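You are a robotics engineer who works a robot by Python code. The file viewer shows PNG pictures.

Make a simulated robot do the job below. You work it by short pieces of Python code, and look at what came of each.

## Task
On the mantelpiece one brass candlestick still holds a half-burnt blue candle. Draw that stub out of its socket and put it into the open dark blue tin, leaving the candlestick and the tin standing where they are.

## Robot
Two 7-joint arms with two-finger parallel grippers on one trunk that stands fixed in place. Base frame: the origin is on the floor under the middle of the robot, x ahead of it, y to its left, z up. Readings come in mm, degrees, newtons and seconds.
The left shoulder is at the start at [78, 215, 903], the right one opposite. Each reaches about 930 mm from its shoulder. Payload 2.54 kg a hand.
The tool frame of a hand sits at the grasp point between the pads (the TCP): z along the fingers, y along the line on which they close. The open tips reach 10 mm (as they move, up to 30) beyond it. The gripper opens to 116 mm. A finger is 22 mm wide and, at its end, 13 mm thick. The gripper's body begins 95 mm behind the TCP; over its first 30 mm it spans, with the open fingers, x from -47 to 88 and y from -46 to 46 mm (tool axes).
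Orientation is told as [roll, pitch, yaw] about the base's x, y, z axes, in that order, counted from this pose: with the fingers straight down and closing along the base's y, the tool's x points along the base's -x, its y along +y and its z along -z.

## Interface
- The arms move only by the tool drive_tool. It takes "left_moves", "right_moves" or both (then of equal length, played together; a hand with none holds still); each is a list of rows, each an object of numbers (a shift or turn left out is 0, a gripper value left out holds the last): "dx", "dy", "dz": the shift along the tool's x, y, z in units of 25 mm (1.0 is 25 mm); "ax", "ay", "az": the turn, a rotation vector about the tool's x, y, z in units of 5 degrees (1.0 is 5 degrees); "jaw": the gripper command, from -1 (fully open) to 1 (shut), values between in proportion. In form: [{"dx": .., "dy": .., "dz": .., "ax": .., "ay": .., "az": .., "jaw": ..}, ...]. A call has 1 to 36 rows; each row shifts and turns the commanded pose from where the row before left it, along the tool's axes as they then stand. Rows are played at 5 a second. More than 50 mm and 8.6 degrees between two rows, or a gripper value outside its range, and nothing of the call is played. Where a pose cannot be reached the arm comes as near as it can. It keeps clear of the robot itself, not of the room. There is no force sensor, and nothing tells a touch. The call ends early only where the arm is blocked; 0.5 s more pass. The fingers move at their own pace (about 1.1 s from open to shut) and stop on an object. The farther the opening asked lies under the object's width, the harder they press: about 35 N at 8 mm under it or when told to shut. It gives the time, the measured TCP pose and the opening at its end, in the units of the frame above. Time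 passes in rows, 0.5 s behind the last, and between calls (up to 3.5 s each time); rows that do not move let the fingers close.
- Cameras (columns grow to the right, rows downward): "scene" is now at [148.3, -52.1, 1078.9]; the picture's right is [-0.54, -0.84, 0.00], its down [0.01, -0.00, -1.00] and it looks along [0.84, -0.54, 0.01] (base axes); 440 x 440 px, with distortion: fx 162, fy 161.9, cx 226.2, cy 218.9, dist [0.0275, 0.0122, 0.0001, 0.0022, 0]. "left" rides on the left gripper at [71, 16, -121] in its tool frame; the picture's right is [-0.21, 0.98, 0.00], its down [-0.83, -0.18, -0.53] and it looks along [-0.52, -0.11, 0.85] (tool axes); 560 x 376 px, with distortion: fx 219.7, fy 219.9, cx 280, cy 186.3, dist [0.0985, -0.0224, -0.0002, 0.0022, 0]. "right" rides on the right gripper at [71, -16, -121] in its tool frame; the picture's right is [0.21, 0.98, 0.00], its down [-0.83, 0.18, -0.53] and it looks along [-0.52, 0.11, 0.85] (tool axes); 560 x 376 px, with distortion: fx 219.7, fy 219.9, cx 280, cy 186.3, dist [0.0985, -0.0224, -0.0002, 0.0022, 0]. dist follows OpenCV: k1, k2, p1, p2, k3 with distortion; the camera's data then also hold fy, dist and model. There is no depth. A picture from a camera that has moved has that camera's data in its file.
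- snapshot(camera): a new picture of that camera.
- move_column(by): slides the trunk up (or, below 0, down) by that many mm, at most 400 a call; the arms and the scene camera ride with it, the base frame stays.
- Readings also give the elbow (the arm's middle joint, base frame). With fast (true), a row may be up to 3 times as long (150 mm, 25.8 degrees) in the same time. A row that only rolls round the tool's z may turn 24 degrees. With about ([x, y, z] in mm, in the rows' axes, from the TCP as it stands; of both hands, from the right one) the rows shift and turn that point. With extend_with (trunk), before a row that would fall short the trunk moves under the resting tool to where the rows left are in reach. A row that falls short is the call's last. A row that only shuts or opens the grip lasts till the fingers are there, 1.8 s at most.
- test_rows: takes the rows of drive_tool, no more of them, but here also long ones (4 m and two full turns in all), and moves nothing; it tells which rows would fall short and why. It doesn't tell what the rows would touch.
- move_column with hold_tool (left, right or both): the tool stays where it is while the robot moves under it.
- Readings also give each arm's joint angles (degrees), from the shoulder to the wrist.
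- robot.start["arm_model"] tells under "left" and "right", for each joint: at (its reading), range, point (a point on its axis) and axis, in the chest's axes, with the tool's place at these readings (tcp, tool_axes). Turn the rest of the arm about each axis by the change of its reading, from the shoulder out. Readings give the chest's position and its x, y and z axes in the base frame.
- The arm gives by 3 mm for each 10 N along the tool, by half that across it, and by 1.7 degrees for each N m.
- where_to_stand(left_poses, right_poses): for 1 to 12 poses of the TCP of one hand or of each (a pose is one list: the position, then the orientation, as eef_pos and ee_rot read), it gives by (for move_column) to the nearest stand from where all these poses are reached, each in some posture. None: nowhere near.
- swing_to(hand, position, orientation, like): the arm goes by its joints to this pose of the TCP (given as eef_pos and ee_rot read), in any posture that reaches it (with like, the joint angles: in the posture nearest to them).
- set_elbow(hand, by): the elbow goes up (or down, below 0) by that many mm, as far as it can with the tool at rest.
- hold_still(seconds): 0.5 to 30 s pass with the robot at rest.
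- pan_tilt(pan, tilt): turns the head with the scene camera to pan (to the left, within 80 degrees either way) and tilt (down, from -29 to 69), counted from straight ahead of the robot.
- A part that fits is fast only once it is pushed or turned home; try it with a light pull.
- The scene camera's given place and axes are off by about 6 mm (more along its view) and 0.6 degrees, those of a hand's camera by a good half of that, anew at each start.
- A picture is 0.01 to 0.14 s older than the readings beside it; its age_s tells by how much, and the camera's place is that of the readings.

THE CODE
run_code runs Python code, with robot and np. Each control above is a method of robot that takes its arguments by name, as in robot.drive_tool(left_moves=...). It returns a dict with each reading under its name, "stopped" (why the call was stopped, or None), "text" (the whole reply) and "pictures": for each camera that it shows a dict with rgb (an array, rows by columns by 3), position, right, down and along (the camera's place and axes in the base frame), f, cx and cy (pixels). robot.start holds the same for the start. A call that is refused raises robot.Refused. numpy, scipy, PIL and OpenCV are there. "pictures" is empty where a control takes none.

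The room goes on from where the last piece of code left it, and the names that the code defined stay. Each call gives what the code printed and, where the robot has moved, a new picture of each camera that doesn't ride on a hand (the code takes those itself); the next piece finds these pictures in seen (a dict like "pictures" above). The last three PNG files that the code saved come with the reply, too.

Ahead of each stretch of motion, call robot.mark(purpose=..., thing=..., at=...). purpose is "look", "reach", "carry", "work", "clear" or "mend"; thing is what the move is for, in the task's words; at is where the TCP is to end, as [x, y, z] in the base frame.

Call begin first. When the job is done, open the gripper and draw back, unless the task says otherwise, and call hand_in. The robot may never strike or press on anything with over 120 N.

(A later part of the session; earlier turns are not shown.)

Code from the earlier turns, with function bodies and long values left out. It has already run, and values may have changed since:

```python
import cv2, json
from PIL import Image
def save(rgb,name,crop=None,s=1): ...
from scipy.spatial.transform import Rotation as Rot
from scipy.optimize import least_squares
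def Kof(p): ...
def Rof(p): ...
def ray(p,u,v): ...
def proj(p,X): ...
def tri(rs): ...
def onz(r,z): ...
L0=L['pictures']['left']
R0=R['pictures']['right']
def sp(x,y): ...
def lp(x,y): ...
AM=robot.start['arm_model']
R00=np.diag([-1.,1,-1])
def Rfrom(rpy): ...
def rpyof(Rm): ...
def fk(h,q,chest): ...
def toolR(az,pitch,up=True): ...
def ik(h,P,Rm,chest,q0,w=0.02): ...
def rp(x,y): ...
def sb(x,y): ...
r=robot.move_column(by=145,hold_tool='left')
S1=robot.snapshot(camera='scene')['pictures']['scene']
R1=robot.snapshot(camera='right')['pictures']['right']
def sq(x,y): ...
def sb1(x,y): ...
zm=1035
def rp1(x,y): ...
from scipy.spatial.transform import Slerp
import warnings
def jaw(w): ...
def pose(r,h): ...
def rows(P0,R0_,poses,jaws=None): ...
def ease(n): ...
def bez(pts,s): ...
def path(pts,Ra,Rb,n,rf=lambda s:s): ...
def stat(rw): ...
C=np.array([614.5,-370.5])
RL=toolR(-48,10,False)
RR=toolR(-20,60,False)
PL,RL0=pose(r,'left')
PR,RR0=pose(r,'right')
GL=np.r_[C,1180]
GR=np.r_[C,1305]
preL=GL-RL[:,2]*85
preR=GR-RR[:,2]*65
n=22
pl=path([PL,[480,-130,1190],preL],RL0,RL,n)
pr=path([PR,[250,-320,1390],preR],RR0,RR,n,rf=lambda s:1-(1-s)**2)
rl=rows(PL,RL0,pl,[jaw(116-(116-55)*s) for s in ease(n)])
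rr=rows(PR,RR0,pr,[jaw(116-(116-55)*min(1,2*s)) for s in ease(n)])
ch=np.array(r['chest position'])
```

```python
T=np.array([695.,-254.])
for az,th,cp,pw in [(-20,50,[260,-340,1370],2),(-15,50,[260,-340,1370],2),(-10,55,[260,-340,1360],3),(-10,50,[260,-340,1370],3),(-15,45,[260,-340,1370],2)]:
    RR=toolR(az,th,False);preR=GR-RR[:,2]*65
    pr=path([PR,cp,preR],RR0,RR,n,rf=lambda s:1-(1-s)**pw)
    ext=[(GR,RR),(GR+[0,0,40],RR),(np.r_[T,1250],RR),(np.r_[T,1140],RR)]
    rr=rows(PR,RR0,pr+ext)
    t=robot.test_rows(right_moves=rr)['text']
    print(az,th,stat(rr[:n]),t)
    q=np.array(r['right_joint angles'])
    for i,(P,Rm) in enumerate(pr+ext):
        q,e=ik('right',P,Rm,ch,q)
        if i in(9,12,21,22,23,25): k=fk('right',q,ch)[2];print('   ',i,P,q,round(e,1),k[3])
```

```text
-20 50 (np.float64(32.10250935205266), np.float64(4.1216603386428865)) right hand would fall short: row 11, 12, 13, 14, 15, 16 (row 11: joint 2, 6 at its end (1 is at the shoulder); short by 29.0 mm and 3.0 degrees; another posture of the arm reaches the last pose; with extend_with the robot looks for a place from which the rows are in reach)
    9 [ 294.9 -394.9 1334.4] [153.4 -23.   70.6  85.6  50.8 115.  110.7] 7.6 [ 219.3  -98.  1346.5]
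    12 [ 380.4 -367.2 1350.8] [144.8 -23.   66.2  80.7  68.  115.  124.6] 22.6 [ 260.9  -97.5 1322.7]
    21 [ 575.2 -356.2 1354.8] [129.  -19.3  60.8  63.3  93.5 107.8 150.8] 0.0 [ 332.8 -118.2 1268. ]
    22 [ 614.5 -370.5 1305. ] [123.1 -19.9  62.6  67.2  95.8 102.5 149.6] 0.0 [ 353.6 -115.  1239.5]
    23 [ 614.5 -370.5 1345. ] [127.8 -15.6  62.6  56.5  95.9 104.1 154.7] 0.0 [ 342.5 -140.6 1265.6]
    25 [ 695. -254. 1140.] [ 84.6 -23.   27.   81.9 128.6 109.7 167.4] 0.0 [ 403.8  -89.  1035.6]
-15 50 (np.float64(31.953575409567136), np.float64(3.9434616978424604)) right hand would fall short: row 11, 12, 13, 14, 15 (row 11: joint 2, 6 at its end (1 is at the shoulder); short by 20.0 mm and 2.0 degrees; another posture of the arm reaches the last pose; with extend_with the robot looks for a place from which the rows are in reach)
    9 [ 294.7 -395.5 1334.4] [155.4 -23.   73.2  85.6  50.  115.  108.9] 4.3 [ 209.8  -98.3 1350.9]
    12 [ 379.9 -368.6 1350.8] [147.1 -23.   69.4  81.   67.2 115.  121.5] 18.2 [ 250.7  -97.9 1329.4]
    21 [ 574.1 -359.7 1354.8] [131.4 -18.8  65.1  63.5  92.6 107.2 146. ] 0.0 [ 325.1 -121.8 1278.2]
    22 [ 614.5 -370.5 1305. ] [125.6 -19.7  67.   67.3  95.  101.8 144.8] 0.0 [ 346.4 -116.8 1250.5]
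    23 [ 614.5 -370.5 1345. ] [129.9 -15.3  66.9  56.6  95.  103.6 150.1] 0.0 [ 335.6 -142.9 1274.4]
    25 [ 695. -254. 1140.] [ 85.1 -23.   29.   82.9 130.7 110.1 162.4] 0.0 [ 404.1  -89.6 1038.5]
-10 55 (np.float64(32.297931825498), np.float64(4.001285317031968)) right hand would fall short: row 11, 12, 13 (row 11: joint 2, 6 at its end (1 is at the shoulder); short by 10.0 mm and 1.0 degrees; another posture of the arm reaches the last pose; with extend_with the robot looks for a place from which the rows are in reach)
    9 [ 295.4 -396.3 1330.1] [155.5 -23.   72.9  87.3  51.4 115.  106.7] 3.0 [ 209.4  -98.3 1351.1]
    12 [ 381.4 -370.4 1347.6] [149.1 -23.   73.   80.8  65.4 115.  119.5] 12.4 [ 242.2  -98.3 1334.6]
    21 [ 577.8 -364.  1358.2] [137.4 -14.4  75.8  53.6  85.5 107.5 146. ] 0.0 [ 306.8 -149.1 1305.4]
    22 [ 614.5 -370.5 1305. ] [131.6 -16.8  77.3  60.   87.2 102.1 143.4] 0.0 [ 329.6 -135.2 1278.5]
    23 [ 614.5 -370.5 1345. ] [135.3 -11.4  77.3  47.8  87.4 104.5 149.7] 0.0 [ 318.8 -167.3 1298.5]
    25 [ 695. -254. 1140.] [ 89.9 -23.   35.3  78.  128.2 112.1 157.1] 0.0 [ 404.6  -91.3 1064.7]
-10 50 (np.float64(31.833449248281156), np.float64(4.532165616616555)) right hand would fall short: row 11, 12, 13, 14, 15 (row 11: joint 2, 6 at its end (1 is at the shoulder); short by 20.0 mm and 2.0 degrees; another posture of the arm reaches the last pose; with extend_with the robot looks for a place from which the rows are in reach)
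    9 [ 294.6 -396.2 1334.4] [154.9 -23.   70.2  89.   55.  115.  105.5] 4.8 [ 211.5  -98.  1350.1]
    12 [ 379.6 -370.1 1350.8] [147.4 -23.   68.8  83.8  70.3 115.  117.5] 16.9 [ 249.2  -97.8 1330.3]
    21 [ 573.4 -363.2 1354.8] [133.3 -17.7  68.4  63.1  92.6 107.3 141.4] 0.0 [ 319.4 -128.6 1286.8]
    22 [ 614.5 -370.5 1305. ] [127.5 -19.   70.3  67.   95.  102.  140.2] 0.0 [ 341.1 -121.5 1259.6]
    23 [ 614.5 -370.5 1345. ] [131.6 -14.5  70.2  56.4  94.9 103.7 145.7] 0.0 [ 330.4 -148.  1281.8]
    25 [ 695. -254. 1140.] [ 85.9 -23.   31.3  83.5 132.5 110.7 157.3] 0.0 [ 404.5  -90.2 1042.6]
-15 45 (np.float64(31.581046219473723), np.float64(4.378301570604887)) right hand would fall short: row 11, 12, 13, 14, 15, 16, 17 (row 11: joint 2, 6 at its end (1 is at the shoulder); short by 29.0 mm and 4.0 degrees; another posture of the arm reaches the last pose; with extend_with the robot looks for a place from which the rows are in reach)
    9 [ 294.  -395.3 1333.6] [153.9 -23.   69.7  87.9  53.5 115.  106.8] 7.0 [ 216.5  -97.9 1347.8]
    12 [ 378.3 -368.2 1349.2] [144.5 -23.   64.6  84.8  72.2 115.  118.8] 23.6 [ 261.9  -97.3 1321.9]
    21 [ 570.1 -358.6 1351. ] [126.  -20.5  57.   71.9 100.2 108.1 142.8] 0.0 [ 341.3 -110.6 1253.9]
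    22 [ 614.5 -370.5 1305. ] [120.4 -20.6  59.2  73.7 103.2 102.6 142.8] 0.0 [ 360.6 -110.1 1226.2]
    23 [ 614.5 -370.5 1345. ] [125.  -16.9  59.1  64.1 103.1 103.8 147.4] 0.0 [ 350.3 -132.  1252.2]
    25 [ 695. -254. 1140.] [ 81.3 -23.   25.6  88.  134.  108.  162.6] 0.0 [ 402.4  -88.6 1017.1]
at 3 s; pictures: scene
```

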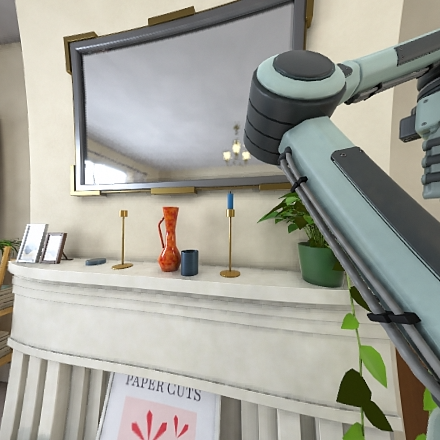

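```python
def ike(h,P,Rm,chest,q0,E,w=0.03):
    rg=np.array(AM[h]['range']);q0=np.clip(q0,rg[:,0]+.01,rg[:,1]-.01)
    def f(q):
        p,r_,k=fk(h,q,chest)
        return np.r_[p-P,Rot.from_matrix(r_@Rm.T).as_rotvec()*300,w*(k[3]-E),0.002*(q-q0)]
    s=least_squares(f,q0,bounds=(rg[:,0],rg[:,1]));return s.x,np.linalg.norm(s.fun[:6])
for az,th in [(-10,60),(0,60),(10,60)]:
    RR=toolR(az,th,False);print(az,th)
    for nm,P in [('pre',GR-RR[:,2]*65),('grasp',GR),('lift',GR+[0,0,40]),('tin',np.r_[T,1140])]:
        for E in ([300,-100,1300],[200,-250,1450],[250,-420,1350]):
            q,e=ike('right',P,RR,ch,np.array([150,0,110,60,50,90,150.]),np.array(E))
            print('  ',nm,q,round(e,1),fk('right',q,ch)[2][3])
for az,th,cp,pw in [(-10,60,[270,-380,1340],2),(0,60,[270,-360,1350],2),(0,60,[270,-340,1360],1.5),(0,60,[270,-340,1360],1),(5,60,[270,-340,1380],2),(10,60,[270,-340,1380],2)]:
    RR=toolR(az,th,False);preR=GR-RR[:,2]*65
    pr=path([PR,cp,preR],RR0,RR,n,rf=lambda s:1-(1-s)**pw)
    ext=[(GR,RR),(GR+[0,0,40],RR),(np.r_[T,1250],RR),(np.r_[T,1140],RR)]
    rr=rows(PR,RR0,pr+ext)
    print(az,th,cp,pw,robot.test_rows(right_moves=rr)['text'])
```

```text
-10 60
   pre [140.   -9.4  81.8  42.1  80.1 109.6 151.9] 0.2 [ 299.5 -179.7 1317.8]
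   pre [160.6   0.  147.   42.   19.7  91.8 167. ] 0.0 [ 210.  -228.5 1373.3]
   pre [160.5   0.1 147.   41.8  19.7  91.9 167. ] 0.3 [ 210.6 -228.9 1373.1]
   grasp [138.3 -13.7  91.8  52.2  73.1  99.9 148.2] 0.1 [ 307.5 -154.  1306. ]
   grasp [159.4  -1.8 147.   52.2  21.4  81.7 164.8] 0.0 [ 217.  -217.5 1370.6]
   grasp [159.3  -1.7 147.   52.1  21.4  81.8 164.8] 0.3 [ 217.3 -217.8 1370.4]
   lift [139.1  -6.9  87.5  37.4  77.4 105.5 155.2] 0.2 [ 306.3 -195.1 1313.8]
   lift [155.5   1.6 147.   37.3  20.6  91.  167.8] 0.1 [ 237.8 -238.4 1360. ]
   lift [155.4   1.7 147.   37.   20.6  91.2 167.9] 0.3 [ 238.4 -239.  1359.7]
   tin [146.6 -23.  139.5  72.   46.5  63.7 161.4] 0.0 [ 270.7  -92.7 1313.6]
   tin [149.5 -19.3 147.   72.   38.3  60.5 165.3] 0.1 [ 261.6 -111.9 1328.1]
   tin [149.5 -19.3 147.   71.9  38.3  60.6 165.4] 0.3 [ 261.8 -112.2 1328.1]
0 60
   pre [140.5  -6.1  82.1  39.8  84.1 111.8 143.7] 0.2 [ 298.7 -200.2 1320.6]
   pre [159.9   3.  147.   39.7  23.   94.1 157.2] 0.1 [ 213.4 -246.5 1370.8]
   pre [159.8   3.1 147.   39.4  23.   94.2 157.2] 0.3 [ 214.  -247.  1370.5]
   grasp [138.3 -11.2  91.5  50.8  77.2 102.8 139.2] 0.1 [ 309.2 -169.2 1307.7]
   grasp [159.    0.6 147.   50.7  24.9  83.8 154.5] 0.1 [ 218.6 -231.8 1369.5]
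   grasp [159.    0.6 147.   50.6  24.9  83.9 154.5] 0.2 [ 219.  -232.1 1369.4]
   lift [139.2  -4.2  87.5  35.3  81.8 107.8 147.1] 0.3 [ 306.  -211.9 1314.9]
   lift [154.9   4.  147.   35.2  24.5  93.2 158.2] 0.2 [ 240.8 -252.7 1357.2]
   lift [154.8   4.1 147.   34.9  24.5  93.4 158.3] 0.2 [ 241.5 -253.3 1356.7]
   tin [144.6 -23.  134.5  72.2  55.5  67.7 146.9] 0.0 [ 279.1  -93.8 1307.9]
   tin [149.7 -17.1 147.   72.2  42.5  61.8 152.6] 0.1 [ 262.5 -125.1 1332.1]
   tin [149.7 -17.  147.   72.1  42.5  61.9 152.6] 0.3 [ 262.7 -125.3 1332.1]
10 60
   pre [140.8  -1.6  82.9  34.9  87.9 114.4 137.1] 0.3 [ 297.3 -227.5 1322. ]
   pre [157.9   6.5 147.   34.8  26.4  98.1 148.1] 0.2 [ 223.9 -267.6 1363.5]
   pre [157.7   6.6 147.   34.5  26.4  98.3 148.1] 0.3 [ 224.7 -268.2 1363. ]
   grasp [138.2  -8.   91.6  47.9  80.7 106.2 131.2] 0.2 [ 311.1 -188.3 1308.9]
   grasp [157.9   3.2 147.   47.9  28.1  87.2 144.8] 0.1 [ 224.6 -247.7 1365.7]
   grasp [157.8   3.2 147.   47.7  28.1  87.3 144.8] 0.2 [ 225.  -248.  1365.5]
   lift [139.3  -0.4  87.8  31.   86.  110.5 140.5] 0.4 [ 305.6 -234.9 1314.7]
   lift [153.1   6.8 147.   30.9  28.3  97.1 149.4] 0.3 [ 249.6 -269.8 1349.9]
   lift [152.9   6.9 147.   30.5  28.3  97.4 149.5] 0.2 [ 250.6 -270.6 1349.2]
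   tin [141.4 -22.8 128.4  71.2  64.1  73.8 133.7] 0.0 [ 292.6  -96.3 1298.1]
   tin [149.4 -14.5 147.   71.2  45.7  64.4 140.8] 0.1 [ 266.3 -140.4 1334.2]
   tin [149.3 -14.5 147.   71.1  45.7  64.4 140.8] 0.3 [ 266.5 -140.7 1334.2]
-10 60 [270, -380, 1340] 2 every row is in reach
0 60 [270, -360, 1350] 2 every row is in reach
0 60 [270, -340, 1360] 1.5 every row is in reach
0 60 [270, -340, 1360] 1 right hand would fall short: row 10 (row 10: the arm would meet the robot's body; short by 3.0 mm and 0.0 degrees; another posture of the arm reaches the last pose; with extend_with the robot looks for a place from which the rows are in reach)
5 60 [270, -340, 1380] 2 right hand would fall short: row 9, 10, 11, 12 (row 9: the arm would meet the robot's body; short by 13.0 mm and 1.0 degrees; another posture of the arm reaches the last pose; with extend_with the robot looks for a place from which the rows are in reach)
10 60 [270, -340, 1380] 2 right hand would fall short: row 9, 10, 11, 12, 13 (row 9: the arm would meet the robot's body; short by 29.0 mm and 3.0 degrees; another posture of the arm reaches the last pose; with extend_with the robot looks for a place from which the rows are in reach)
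at 3 s; pictures: scene
```

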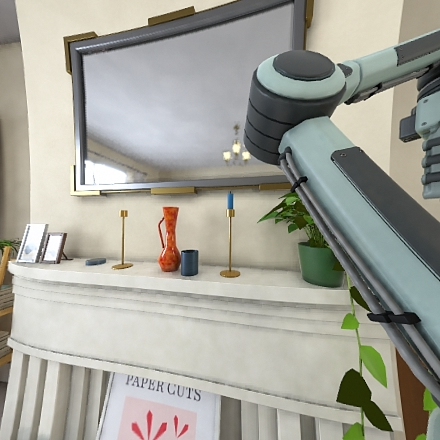

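```python
RR=toolR(0,60,False);preR=GR-RR[:,2]*65
RL=toolR(-47,10,False);preL=GL-RL[:,2]*85
n=22
pl=path([PL,[480,-130,1190],preL],RL0,RL,n)
pr=path([PR,[270,-362,1350],preR],RR0,RR,n,rf=lambda s:1-(1-s)**2)
rl=rows(PL,RL0,pl,[jaw(116-(116-50)*s) for s in ease(n)]);rr=rows(PR,RR0,pr,[jaw(116-(116-50)*min(1,2*s)) for s in ease(n)])
t=robot.test_rows(left_moves=rl+rows(preL,RL,[(GL,RL),(GL,RL)]),right_moves=rr+rows(preR,RR,[(GR,RR),(GR+[0,0,40],RR)]))['text'];print(t)
if t.strip()=='every row is in reach':
    robot.mark(purpose="reach",thing="blue candle stub (right hand) and candlestick stem (left hand)",at=[float(v) for v in preR])
    r=robot.drive_tool(left_moves=rl,right_moves=rr);print(r['text'])
    cmd={'left':(preL,RL),'right':(preR,RR)}
    L2=robot.snapshot(camera='left')['pictures']['left'];R2=robot.snapshot(camera='right')['pictures']['right'];S2=robot.snapshot(camera='scene')['pictures']['scene']
    save(L2['rgb'],'l.png',None,2);save(R2['rgb'],'r.png',None,2);save(S2['rgb'],'b.png',None,2.5)
```

```text
every row is in reach
time_s: 8.1
left_eef_pos: [557.9, -310.0, 1195.2]
left_ee_rot: [0.0, -80.3, -47.0]
left_width: 49.8
left_joint angles: [139.9, -2.9, -110.4, 90.2, -135.2, 28.9, -76.1]
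left_elbow: [307.5, 179.0, 1309.9]
right_eef_pos: [581.6, -371.1, 1361.3]
right_ee_rot: [-0.3, -29.9, 0.0]
right_width: 50.4
right_joint angles: [144.7, -5.3, 94.3, 38.2, 72.6, 108.0, 145.2]
right_elbow: [283.1, -203.7, 1334.0]
left joints allow a turn about the tool's z of: [70.0, -320.0]
right joints allow a turn about the tool's z of: [20.0, -320.0]
trunk travel left (down, up): [-285.0, 4.0]
chest position: [47.8, -2.4, 1048.5]
chest axes: [[1.0, 0.0, -0.0001], [0.0, 1.0, 0.0], [0.0001, 0.0, 1.0]]
head pan, tilt: [-33.0, -0.4]
at 8 s; pictures: scene, l.png, r.png, b.png
```

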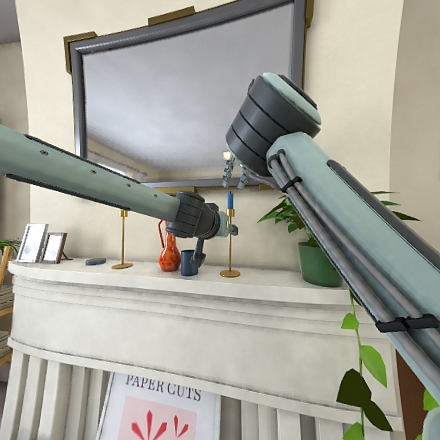

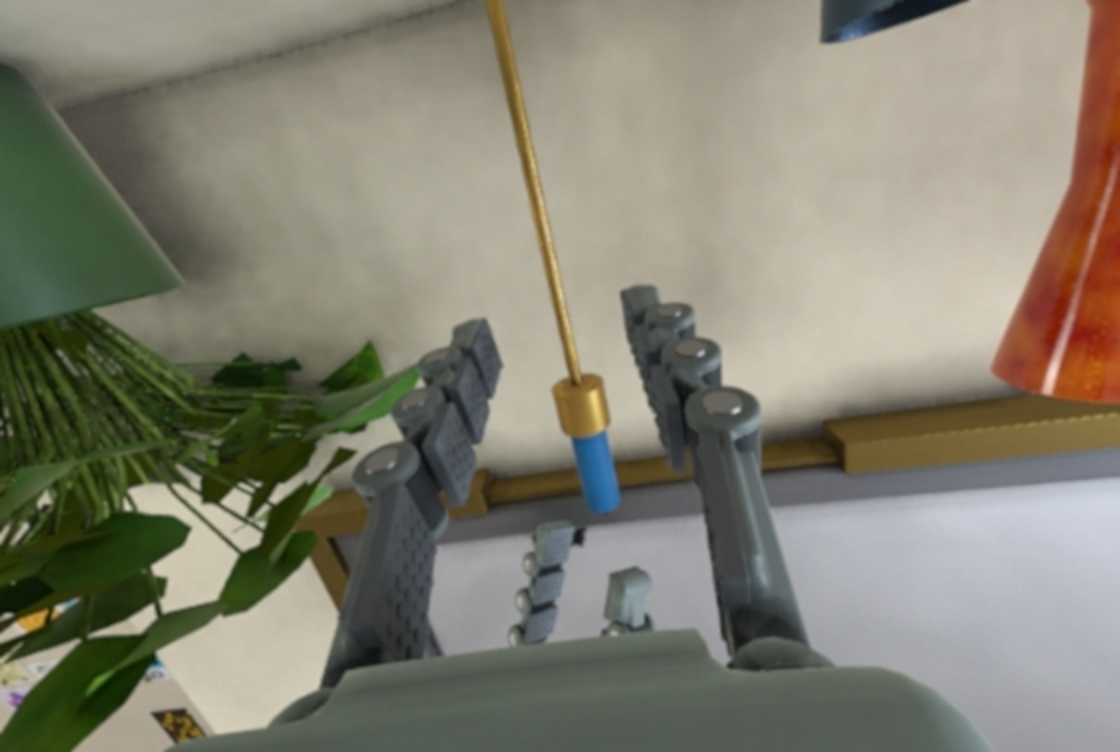

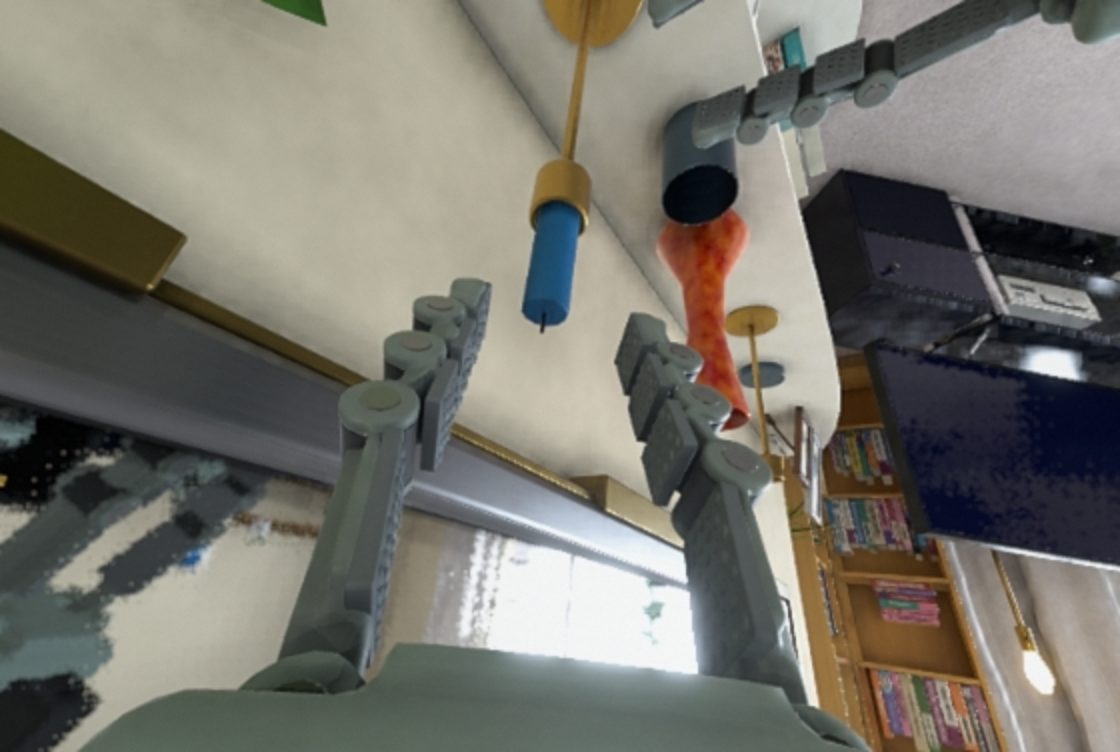

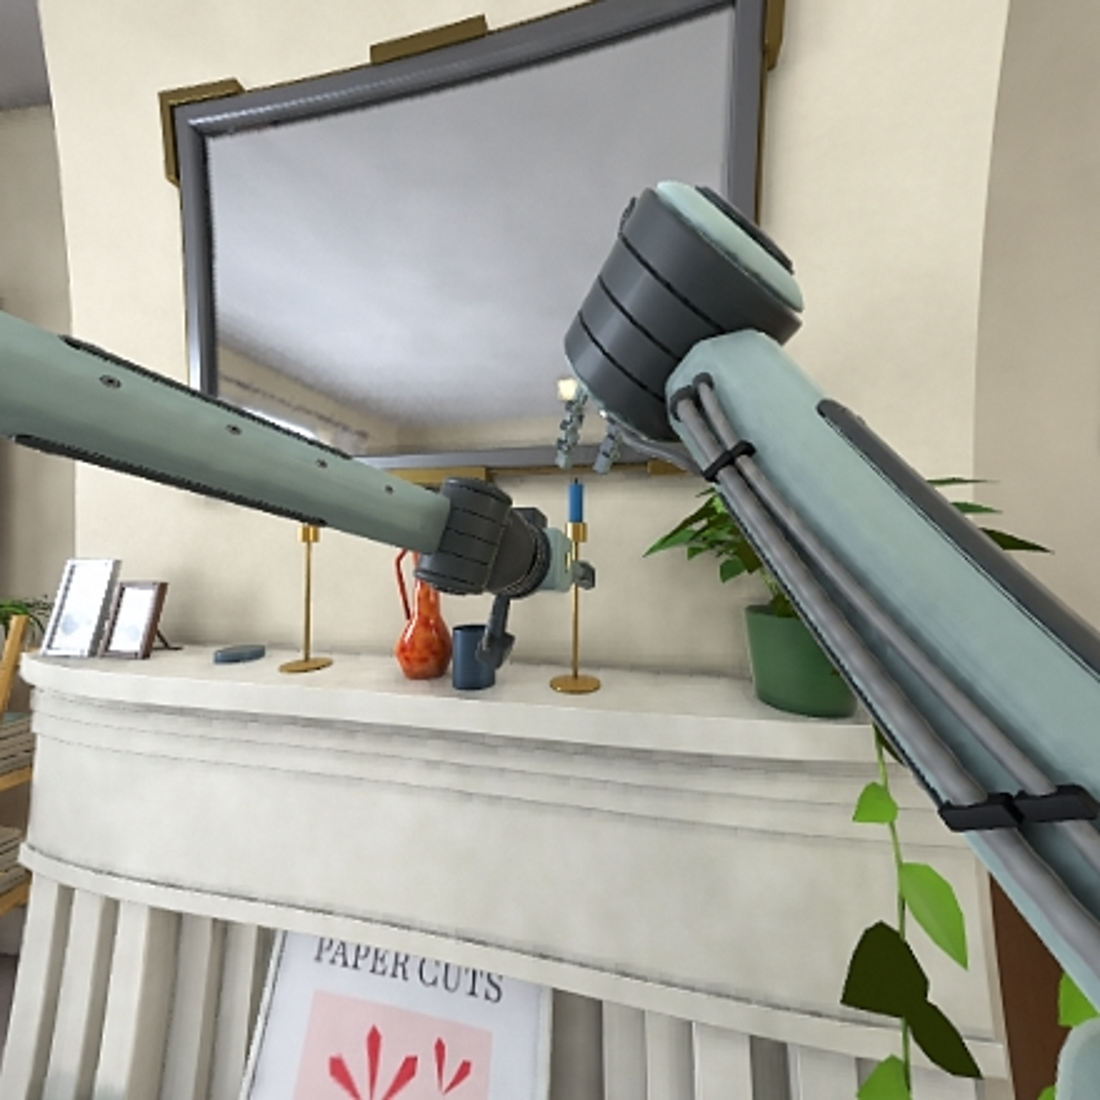

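```python
r2=r
def grid(rgb,name,crop,s,step=10,marks=None):
    im=np.array(Image.fromarray(np.asarray(rgb).astype(np.uint8)).crop(crop).resize(((crop[2]-crop[0])*s,(crop[3]-crop[1])*s),Image.BICUBIC))
    im=np.ascontiguousarray(im)
    if marks is not None:
        for (u,v),c in marks: cv2.circle(im,(int(round((u+.5-crop[0])*s)),int(round((v+.5-crop[1])*s))),2,c,-1)
    Image.fromarray(im).save(name)
def circ(c,z,rad,n=36): 
    a=np.linspace(0,2*np.pi,n,endpoint=False);return np.c_[c[0]+rad*np.cos(a),c[1]+rad*np.sin(a),np.full(n,z)]
grid(L2['rgb'],'l.png',(170,130,390,330),5)
grid(R2['rgb'],'r.png',(160,60,400,260),5)
grid(R2['rgb'],'a.png',(250,0,400,130),7)
```

```text
at 8 s; pictures: l.png, r.png, a.png
```

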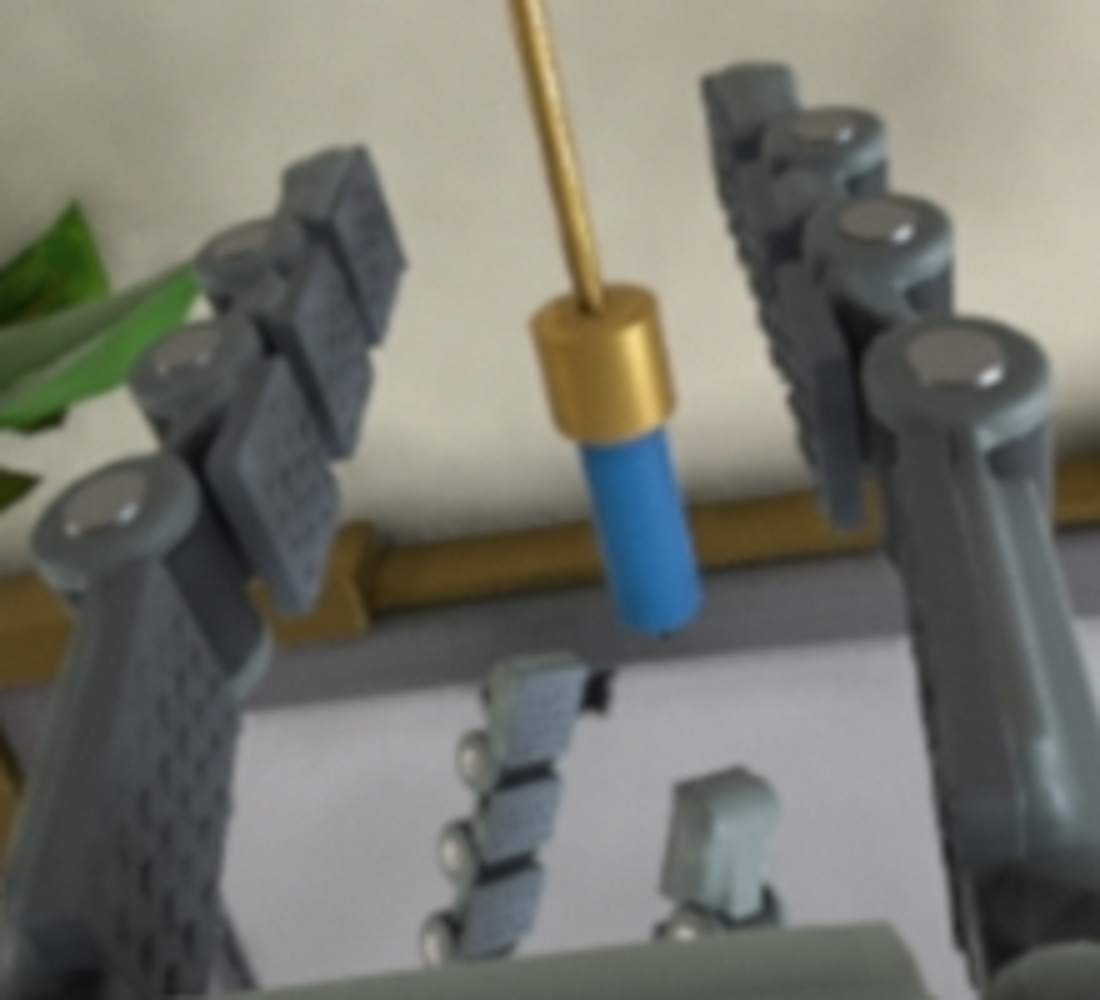

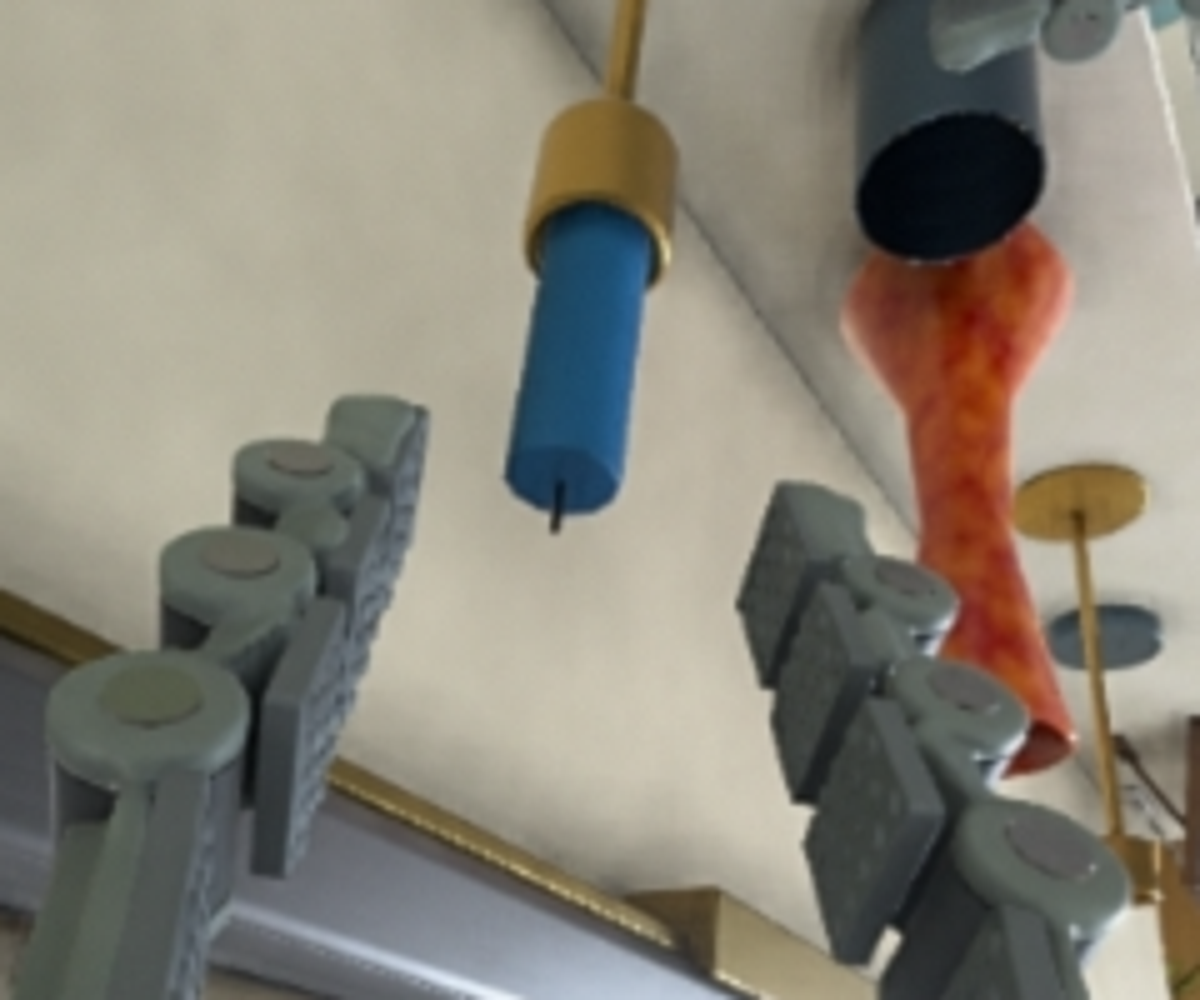

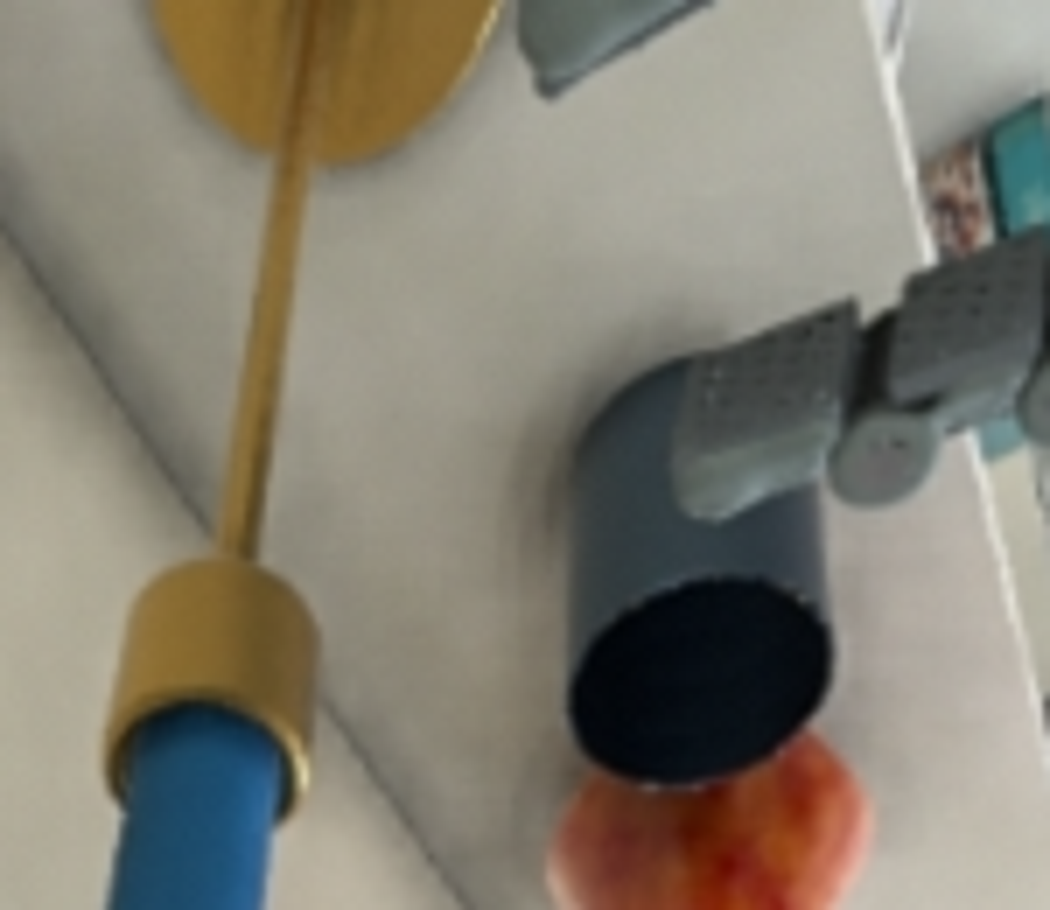

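```python
def l2(x,y): return ray(L2,170+x/5-.5,130+y/5-.5)
def r2_(x,y): return ray(R2,160+x/5-.5,60+y/5-.5)
def r2a(x,y): return ray(R2,250+x/7-.5,y/7-.5)
PLm,RLm=pose(r2,'left');PRm,RRm=pose(r2,'right')
def tt(rr_,P,Rm): return Rm.T@(rr_[0]-P),Rm.T@rr_[1]
M=np.array([1,-1,1.])
def mir(rr_): return rr_[0]*M,rr_[1]*M
def ony(r_,y):
    o,d=r_; return o+d*(y-o[1])/d[1]
def onx(r_,x):
    o,d=r_; return o+d*(x-o[0])/d[0]
print('cam in tool',tt(l2(0,0),PLm,RLm)[0],tt(r2_(0,0),PRm,RRm)[0])
for nm,f,P,Rm,prs in [('L',l2,PLm,RLm,[((243,245),(823,126)),((185,350),(877,219)),((103,499),(955,356)),((362,146),(701,78))]),('R',r2_,PRm,RRm,[((299,457),(905,579)),((240,556),(963,689)),((150,693),(1050,843)),((429,407),(778,483))])]:
    for a,b in prs:
        ra,rb=tt(f(*a),P,Rm),tt(f(*b),P,Rm)
        X,e=tri([ra,mir(rb)]);print(nm,X,np.round(e,2),'| on x',onx(ra,X[0]),onx(rb,X[0]))
print('R pad B corners',[ony(tt(r2_(*a),PRm,RRm),25.2) for a in [(778,483),(737,604),(762,688),(812,560),(822,585),(771,715),(795,803),(856,672),(872,700),(806,848),(838,962),(920,825)]])
print('L pad A corners',[ony(tt(l2(*a),PLm,RLm),-24.9) for a in [(362,146),(406,266),(379,346),(328,217)]])
print('left finger seen by R',[tt((onz(r2a(*a),1206),np.zeros(3)),PLm,RLm)[0] for a in [(680,460),(835,425),(885,455)]])
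X,e=tri([l2(657,603),r2_(562,480)]);print('candle top',X,e)
X,e=tri([l2(594,313),r2_(620,148)]);print('sock bottom',X,e)
X,e=tri([l2(613,413),r2_(598,250)]);print('sock top',X,e)
X,e=tri([r2_(562,480),sq(723,123),sp(725,108)]);print('candle top R+S',X,e)
X,e=tri([r2a(701,682),sq(357,643),sp(360,629)]);print('tin top R+S',X,e)
```

```text
cam in tool [  70.    16.1 -121.5] [  69.7  -16.5 -123.5]
L [ 11.9 -35.3  -4.2] [0.2 0.2] | on x [ 11.9 -35.2  -4.7] [11.9 35.4 -3.7]
L [ 12.3 -35.9 -26.9] [0.1 0.1] | on x [ 12.3 -35.8 -27. ] [ 12.3  35.9 -26.8]
L [ 12.7 -36.2 -49.7] [0.2 0.2] | on x [ 12.7 -36.3 -49.4] [ 12.7  36.1 -50. ]
L [ 11.3 -23.9  19.5] [0.1 0.1] | on x [ 11.3 -24.   19.8] [11.3 23.9 19.1]
R [  0.1 -45.   21.3] [0.1 0.1] | on x [  0.1 -45.   21.5] [ 0.1 44.9 21. ]
R [  0.9 -44.8  -9. ] [0.2 0.2] | on x [  0.9 -44.8  -9.3] [ 0.9 45.  -8.7]
R [  2.  -45.1 -38. ] [0.3 0.3] | on x [  2.  -45.  -38.4] [  2.   45.3 -37.5]
R [ -2.6 -31.   55.6] [0.3 0.3] | on x [ -2.6 -31.   56.4] [-2.6 30.8 54.8]
R pad B corners [array([ 5.9, 25.2, 33.7]), array([-16.5,  25.2,  34. ]), array([-14. ,  25.2,   6.2]), array([ 8. , 25.2,  4.9]), array([ 8.3, 25.2, -2.3]), array([-13.1,  25.2,  -1.5]), array([-11.9,  25.2, -21. ]), array([  9.1,  25.2, -23. ]), array([ 10.1,  25.2, -29.6]), array([-11.7,  25.2, -28.9]), array([-10.5,  25.2, -46.4]), array([ 10.5,  25.2, -49.1])]
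L pad A corners [array([  9.9, -24.9,  23.1]), array([-11.6, -24.9,  24.6]), array([ -8.7, -24.9,  -0.7]), array([ 12. , -24.9,  -1.7])]
left finger seen by R [array([-15.9,  22.1,  28.7]), array([-12.5,  27.8,   9.1]), array([-11.7,  35.7,   4.2])]
candle top [ 615.  -377.4 1321.4] [np.float64(0.6814806349737804), np.float64(0.6814806349737333)]
sock bottom [ 612.9 -375.8 1241.2] [np.float64(1.8022992216625788), np.float64(1.8022992216626121)]
sock top [ 614.1 -377.4 1267.6] [np.float64(0.982132597957228), np.float64(0.9821325979571947)]
candle top R+S [ 620.5 -375.6 1318.5] [np.float64(2.4925648198617067), np.float64(1.3376399294860288), np.float64(1.777217038749827)]
tin top R+S [ 700.1 -256.8 1114.1] [np.float64(3.999294377839048), np.float64(2.0879870526688094), np.float64(2.545920654769151)]
at 8 s; pictures: none, as the robot has not moved
```

```python
grid(L0['rgb'],'l.png',(50,130,290,330),5)
grid(L0['rgb'],'a.png',(320,120,560,320),5)
grid(R1['rgb'],'r.png',(0,120,240,320),5)
def camtool(p,h):
    # tool pose implied by the camera data
    sgn=1 if h=='left' else -1
    Rc=RC[h];Rt=Rof(p)@Rc.T
    return p['position']-Rt@np.array([71,16*sgn,-121.]),Rt
RC={'left':R00.T@Rof(L0),'right':R00.T@Rof(R0)}
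with np.printoptions(precision=4): print(RC)
for p,h in [(L0,'left'),(L2,'left'),(R0,'right'),(R1,'right'),(R2,'right')]:
    P,Rt=camtool(p,h);print(h,P,rpyof(Rt).round(2).tolist())
print(preL,preR)
```

```text
{'left': array([[-0.2143, -0.8256, -0.522 ],
       [ 0.9768, -0.1809, -0.1147],
       [ 0.0003, -0.5344,  0.8452]]), 'right': array([[ 0.215 , -0.826 , -0.5211],
       [ 0.9767,  0.1822,  0.1141],
       [ 0.0007, -0.5335,  0.8458]])}
left [ 466.5  214.2 1144.2] [0.0, 0.0, 0.0]
left [ 558.  -309.6 1195.9] [0.35, -80.15, -47.2]
right [ 189.  -498.4 1125.4] [0.0, 0.0, 0.0]
right [ 188.1 -499.5 1269.3] [-0.03, 0.07, -0.04]
right [ 581.4 -371.7 1364. ] [-0.3, -29.82, -0.02]
[ 557.4 -309.3 1194.8] [ 582.  -370.5 1361.3]
at 8 s; pictures: l.png, a.png, r.png
```

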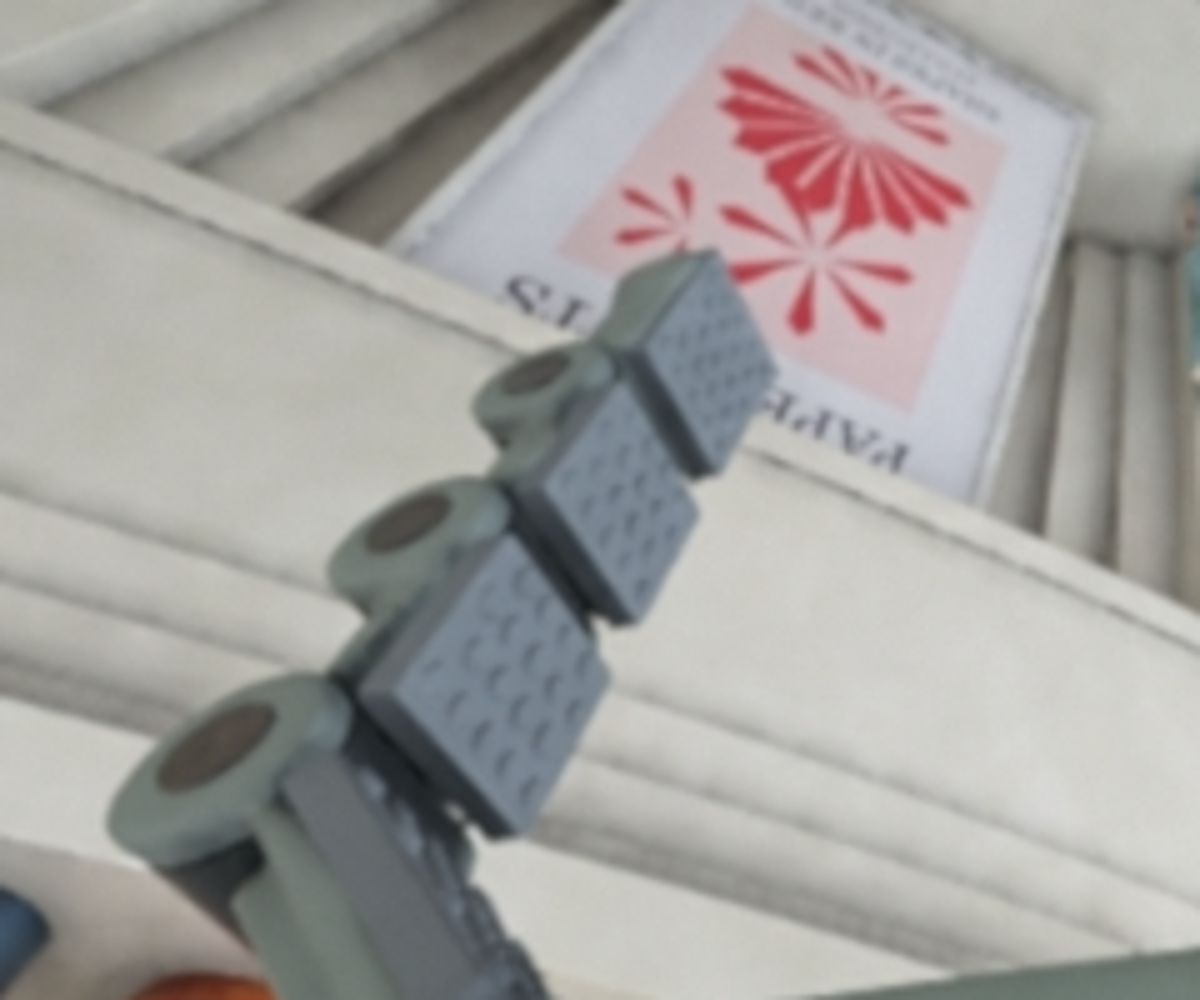

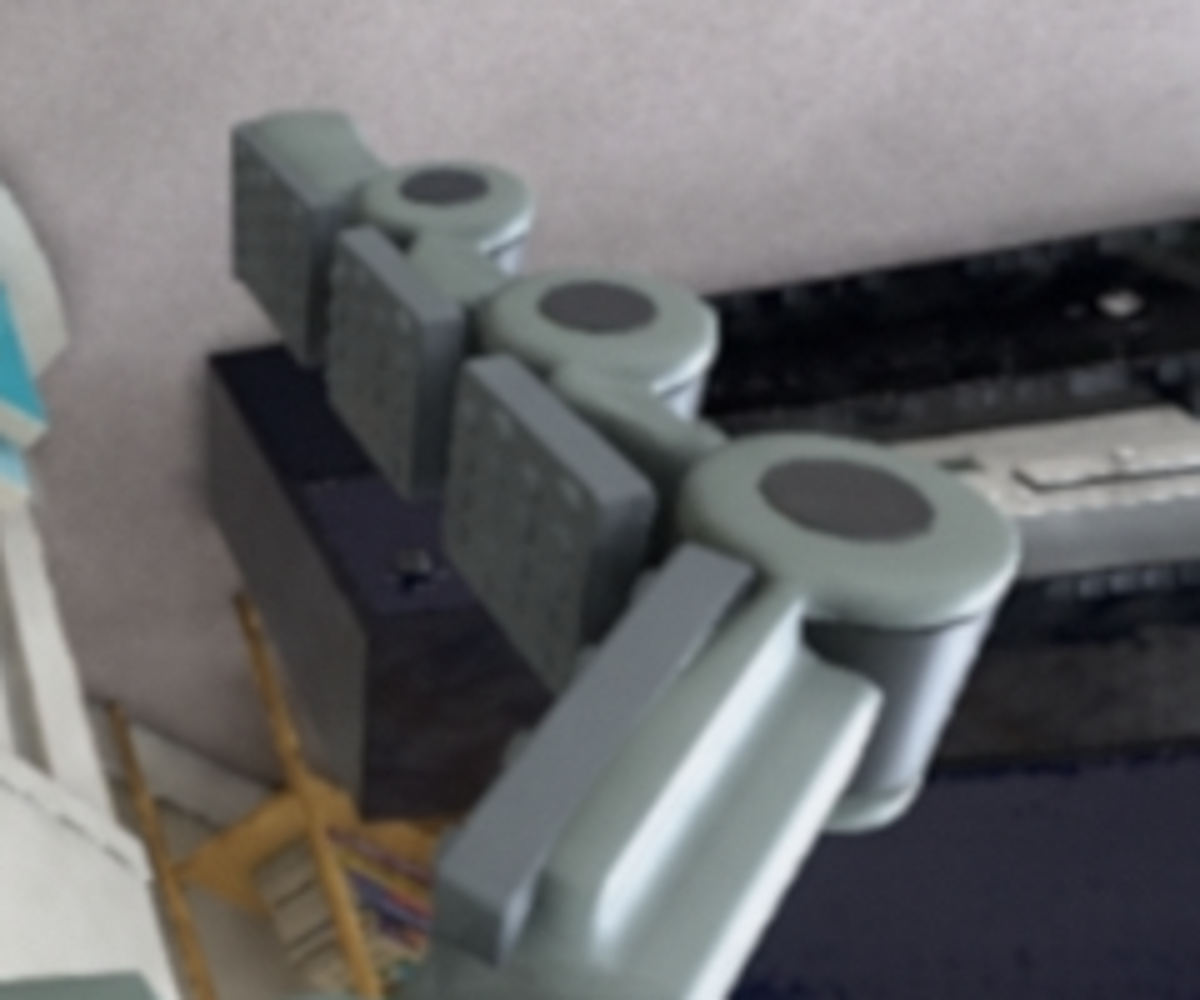

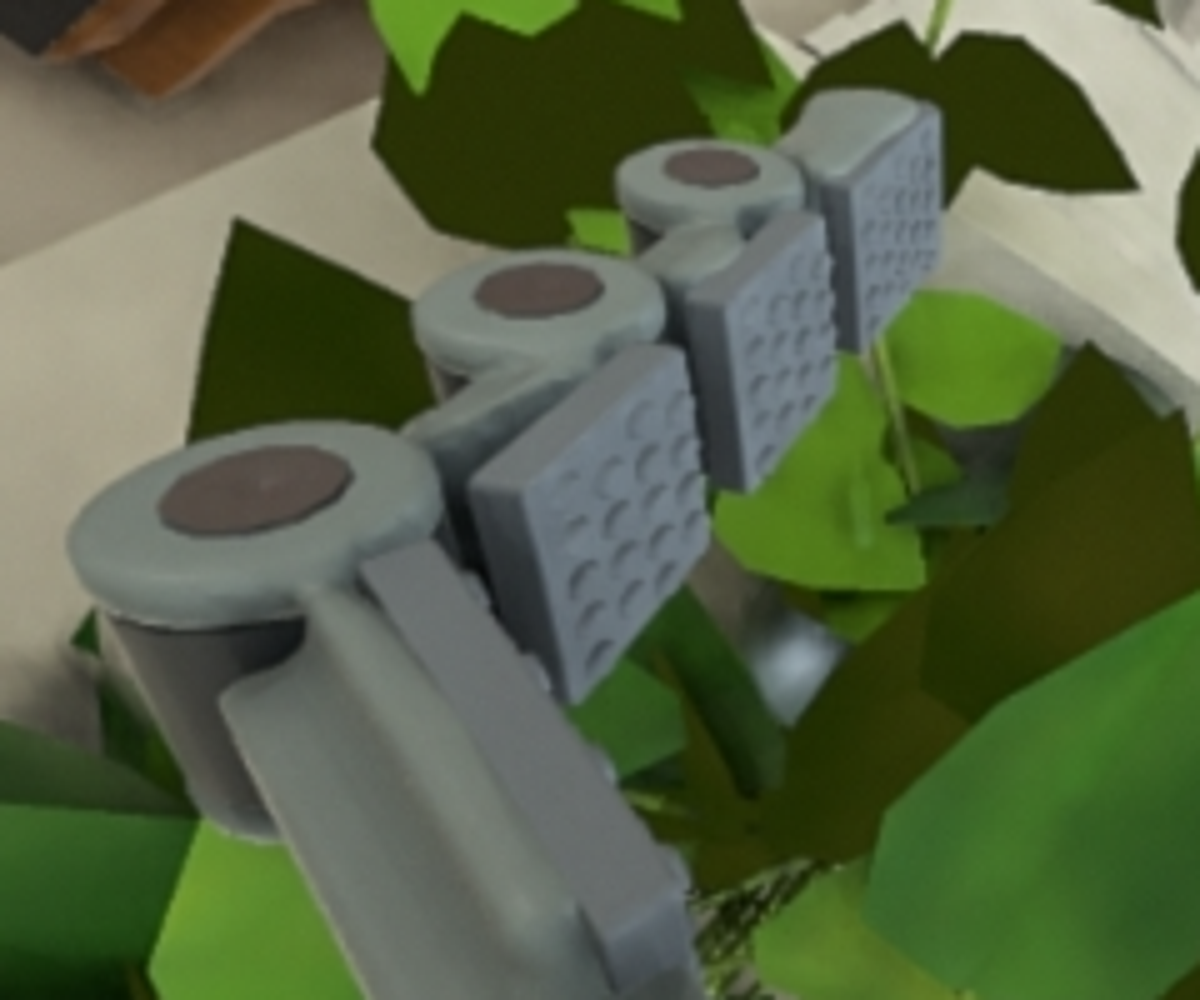

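```python
grid(R1['rgb'],'r.png',(300,140,540,340),5)
grid(L2['rgb'],'l.png',(230,170,350,330),7)
```

```text
at 8 s; pictures: r.png, l.png
```

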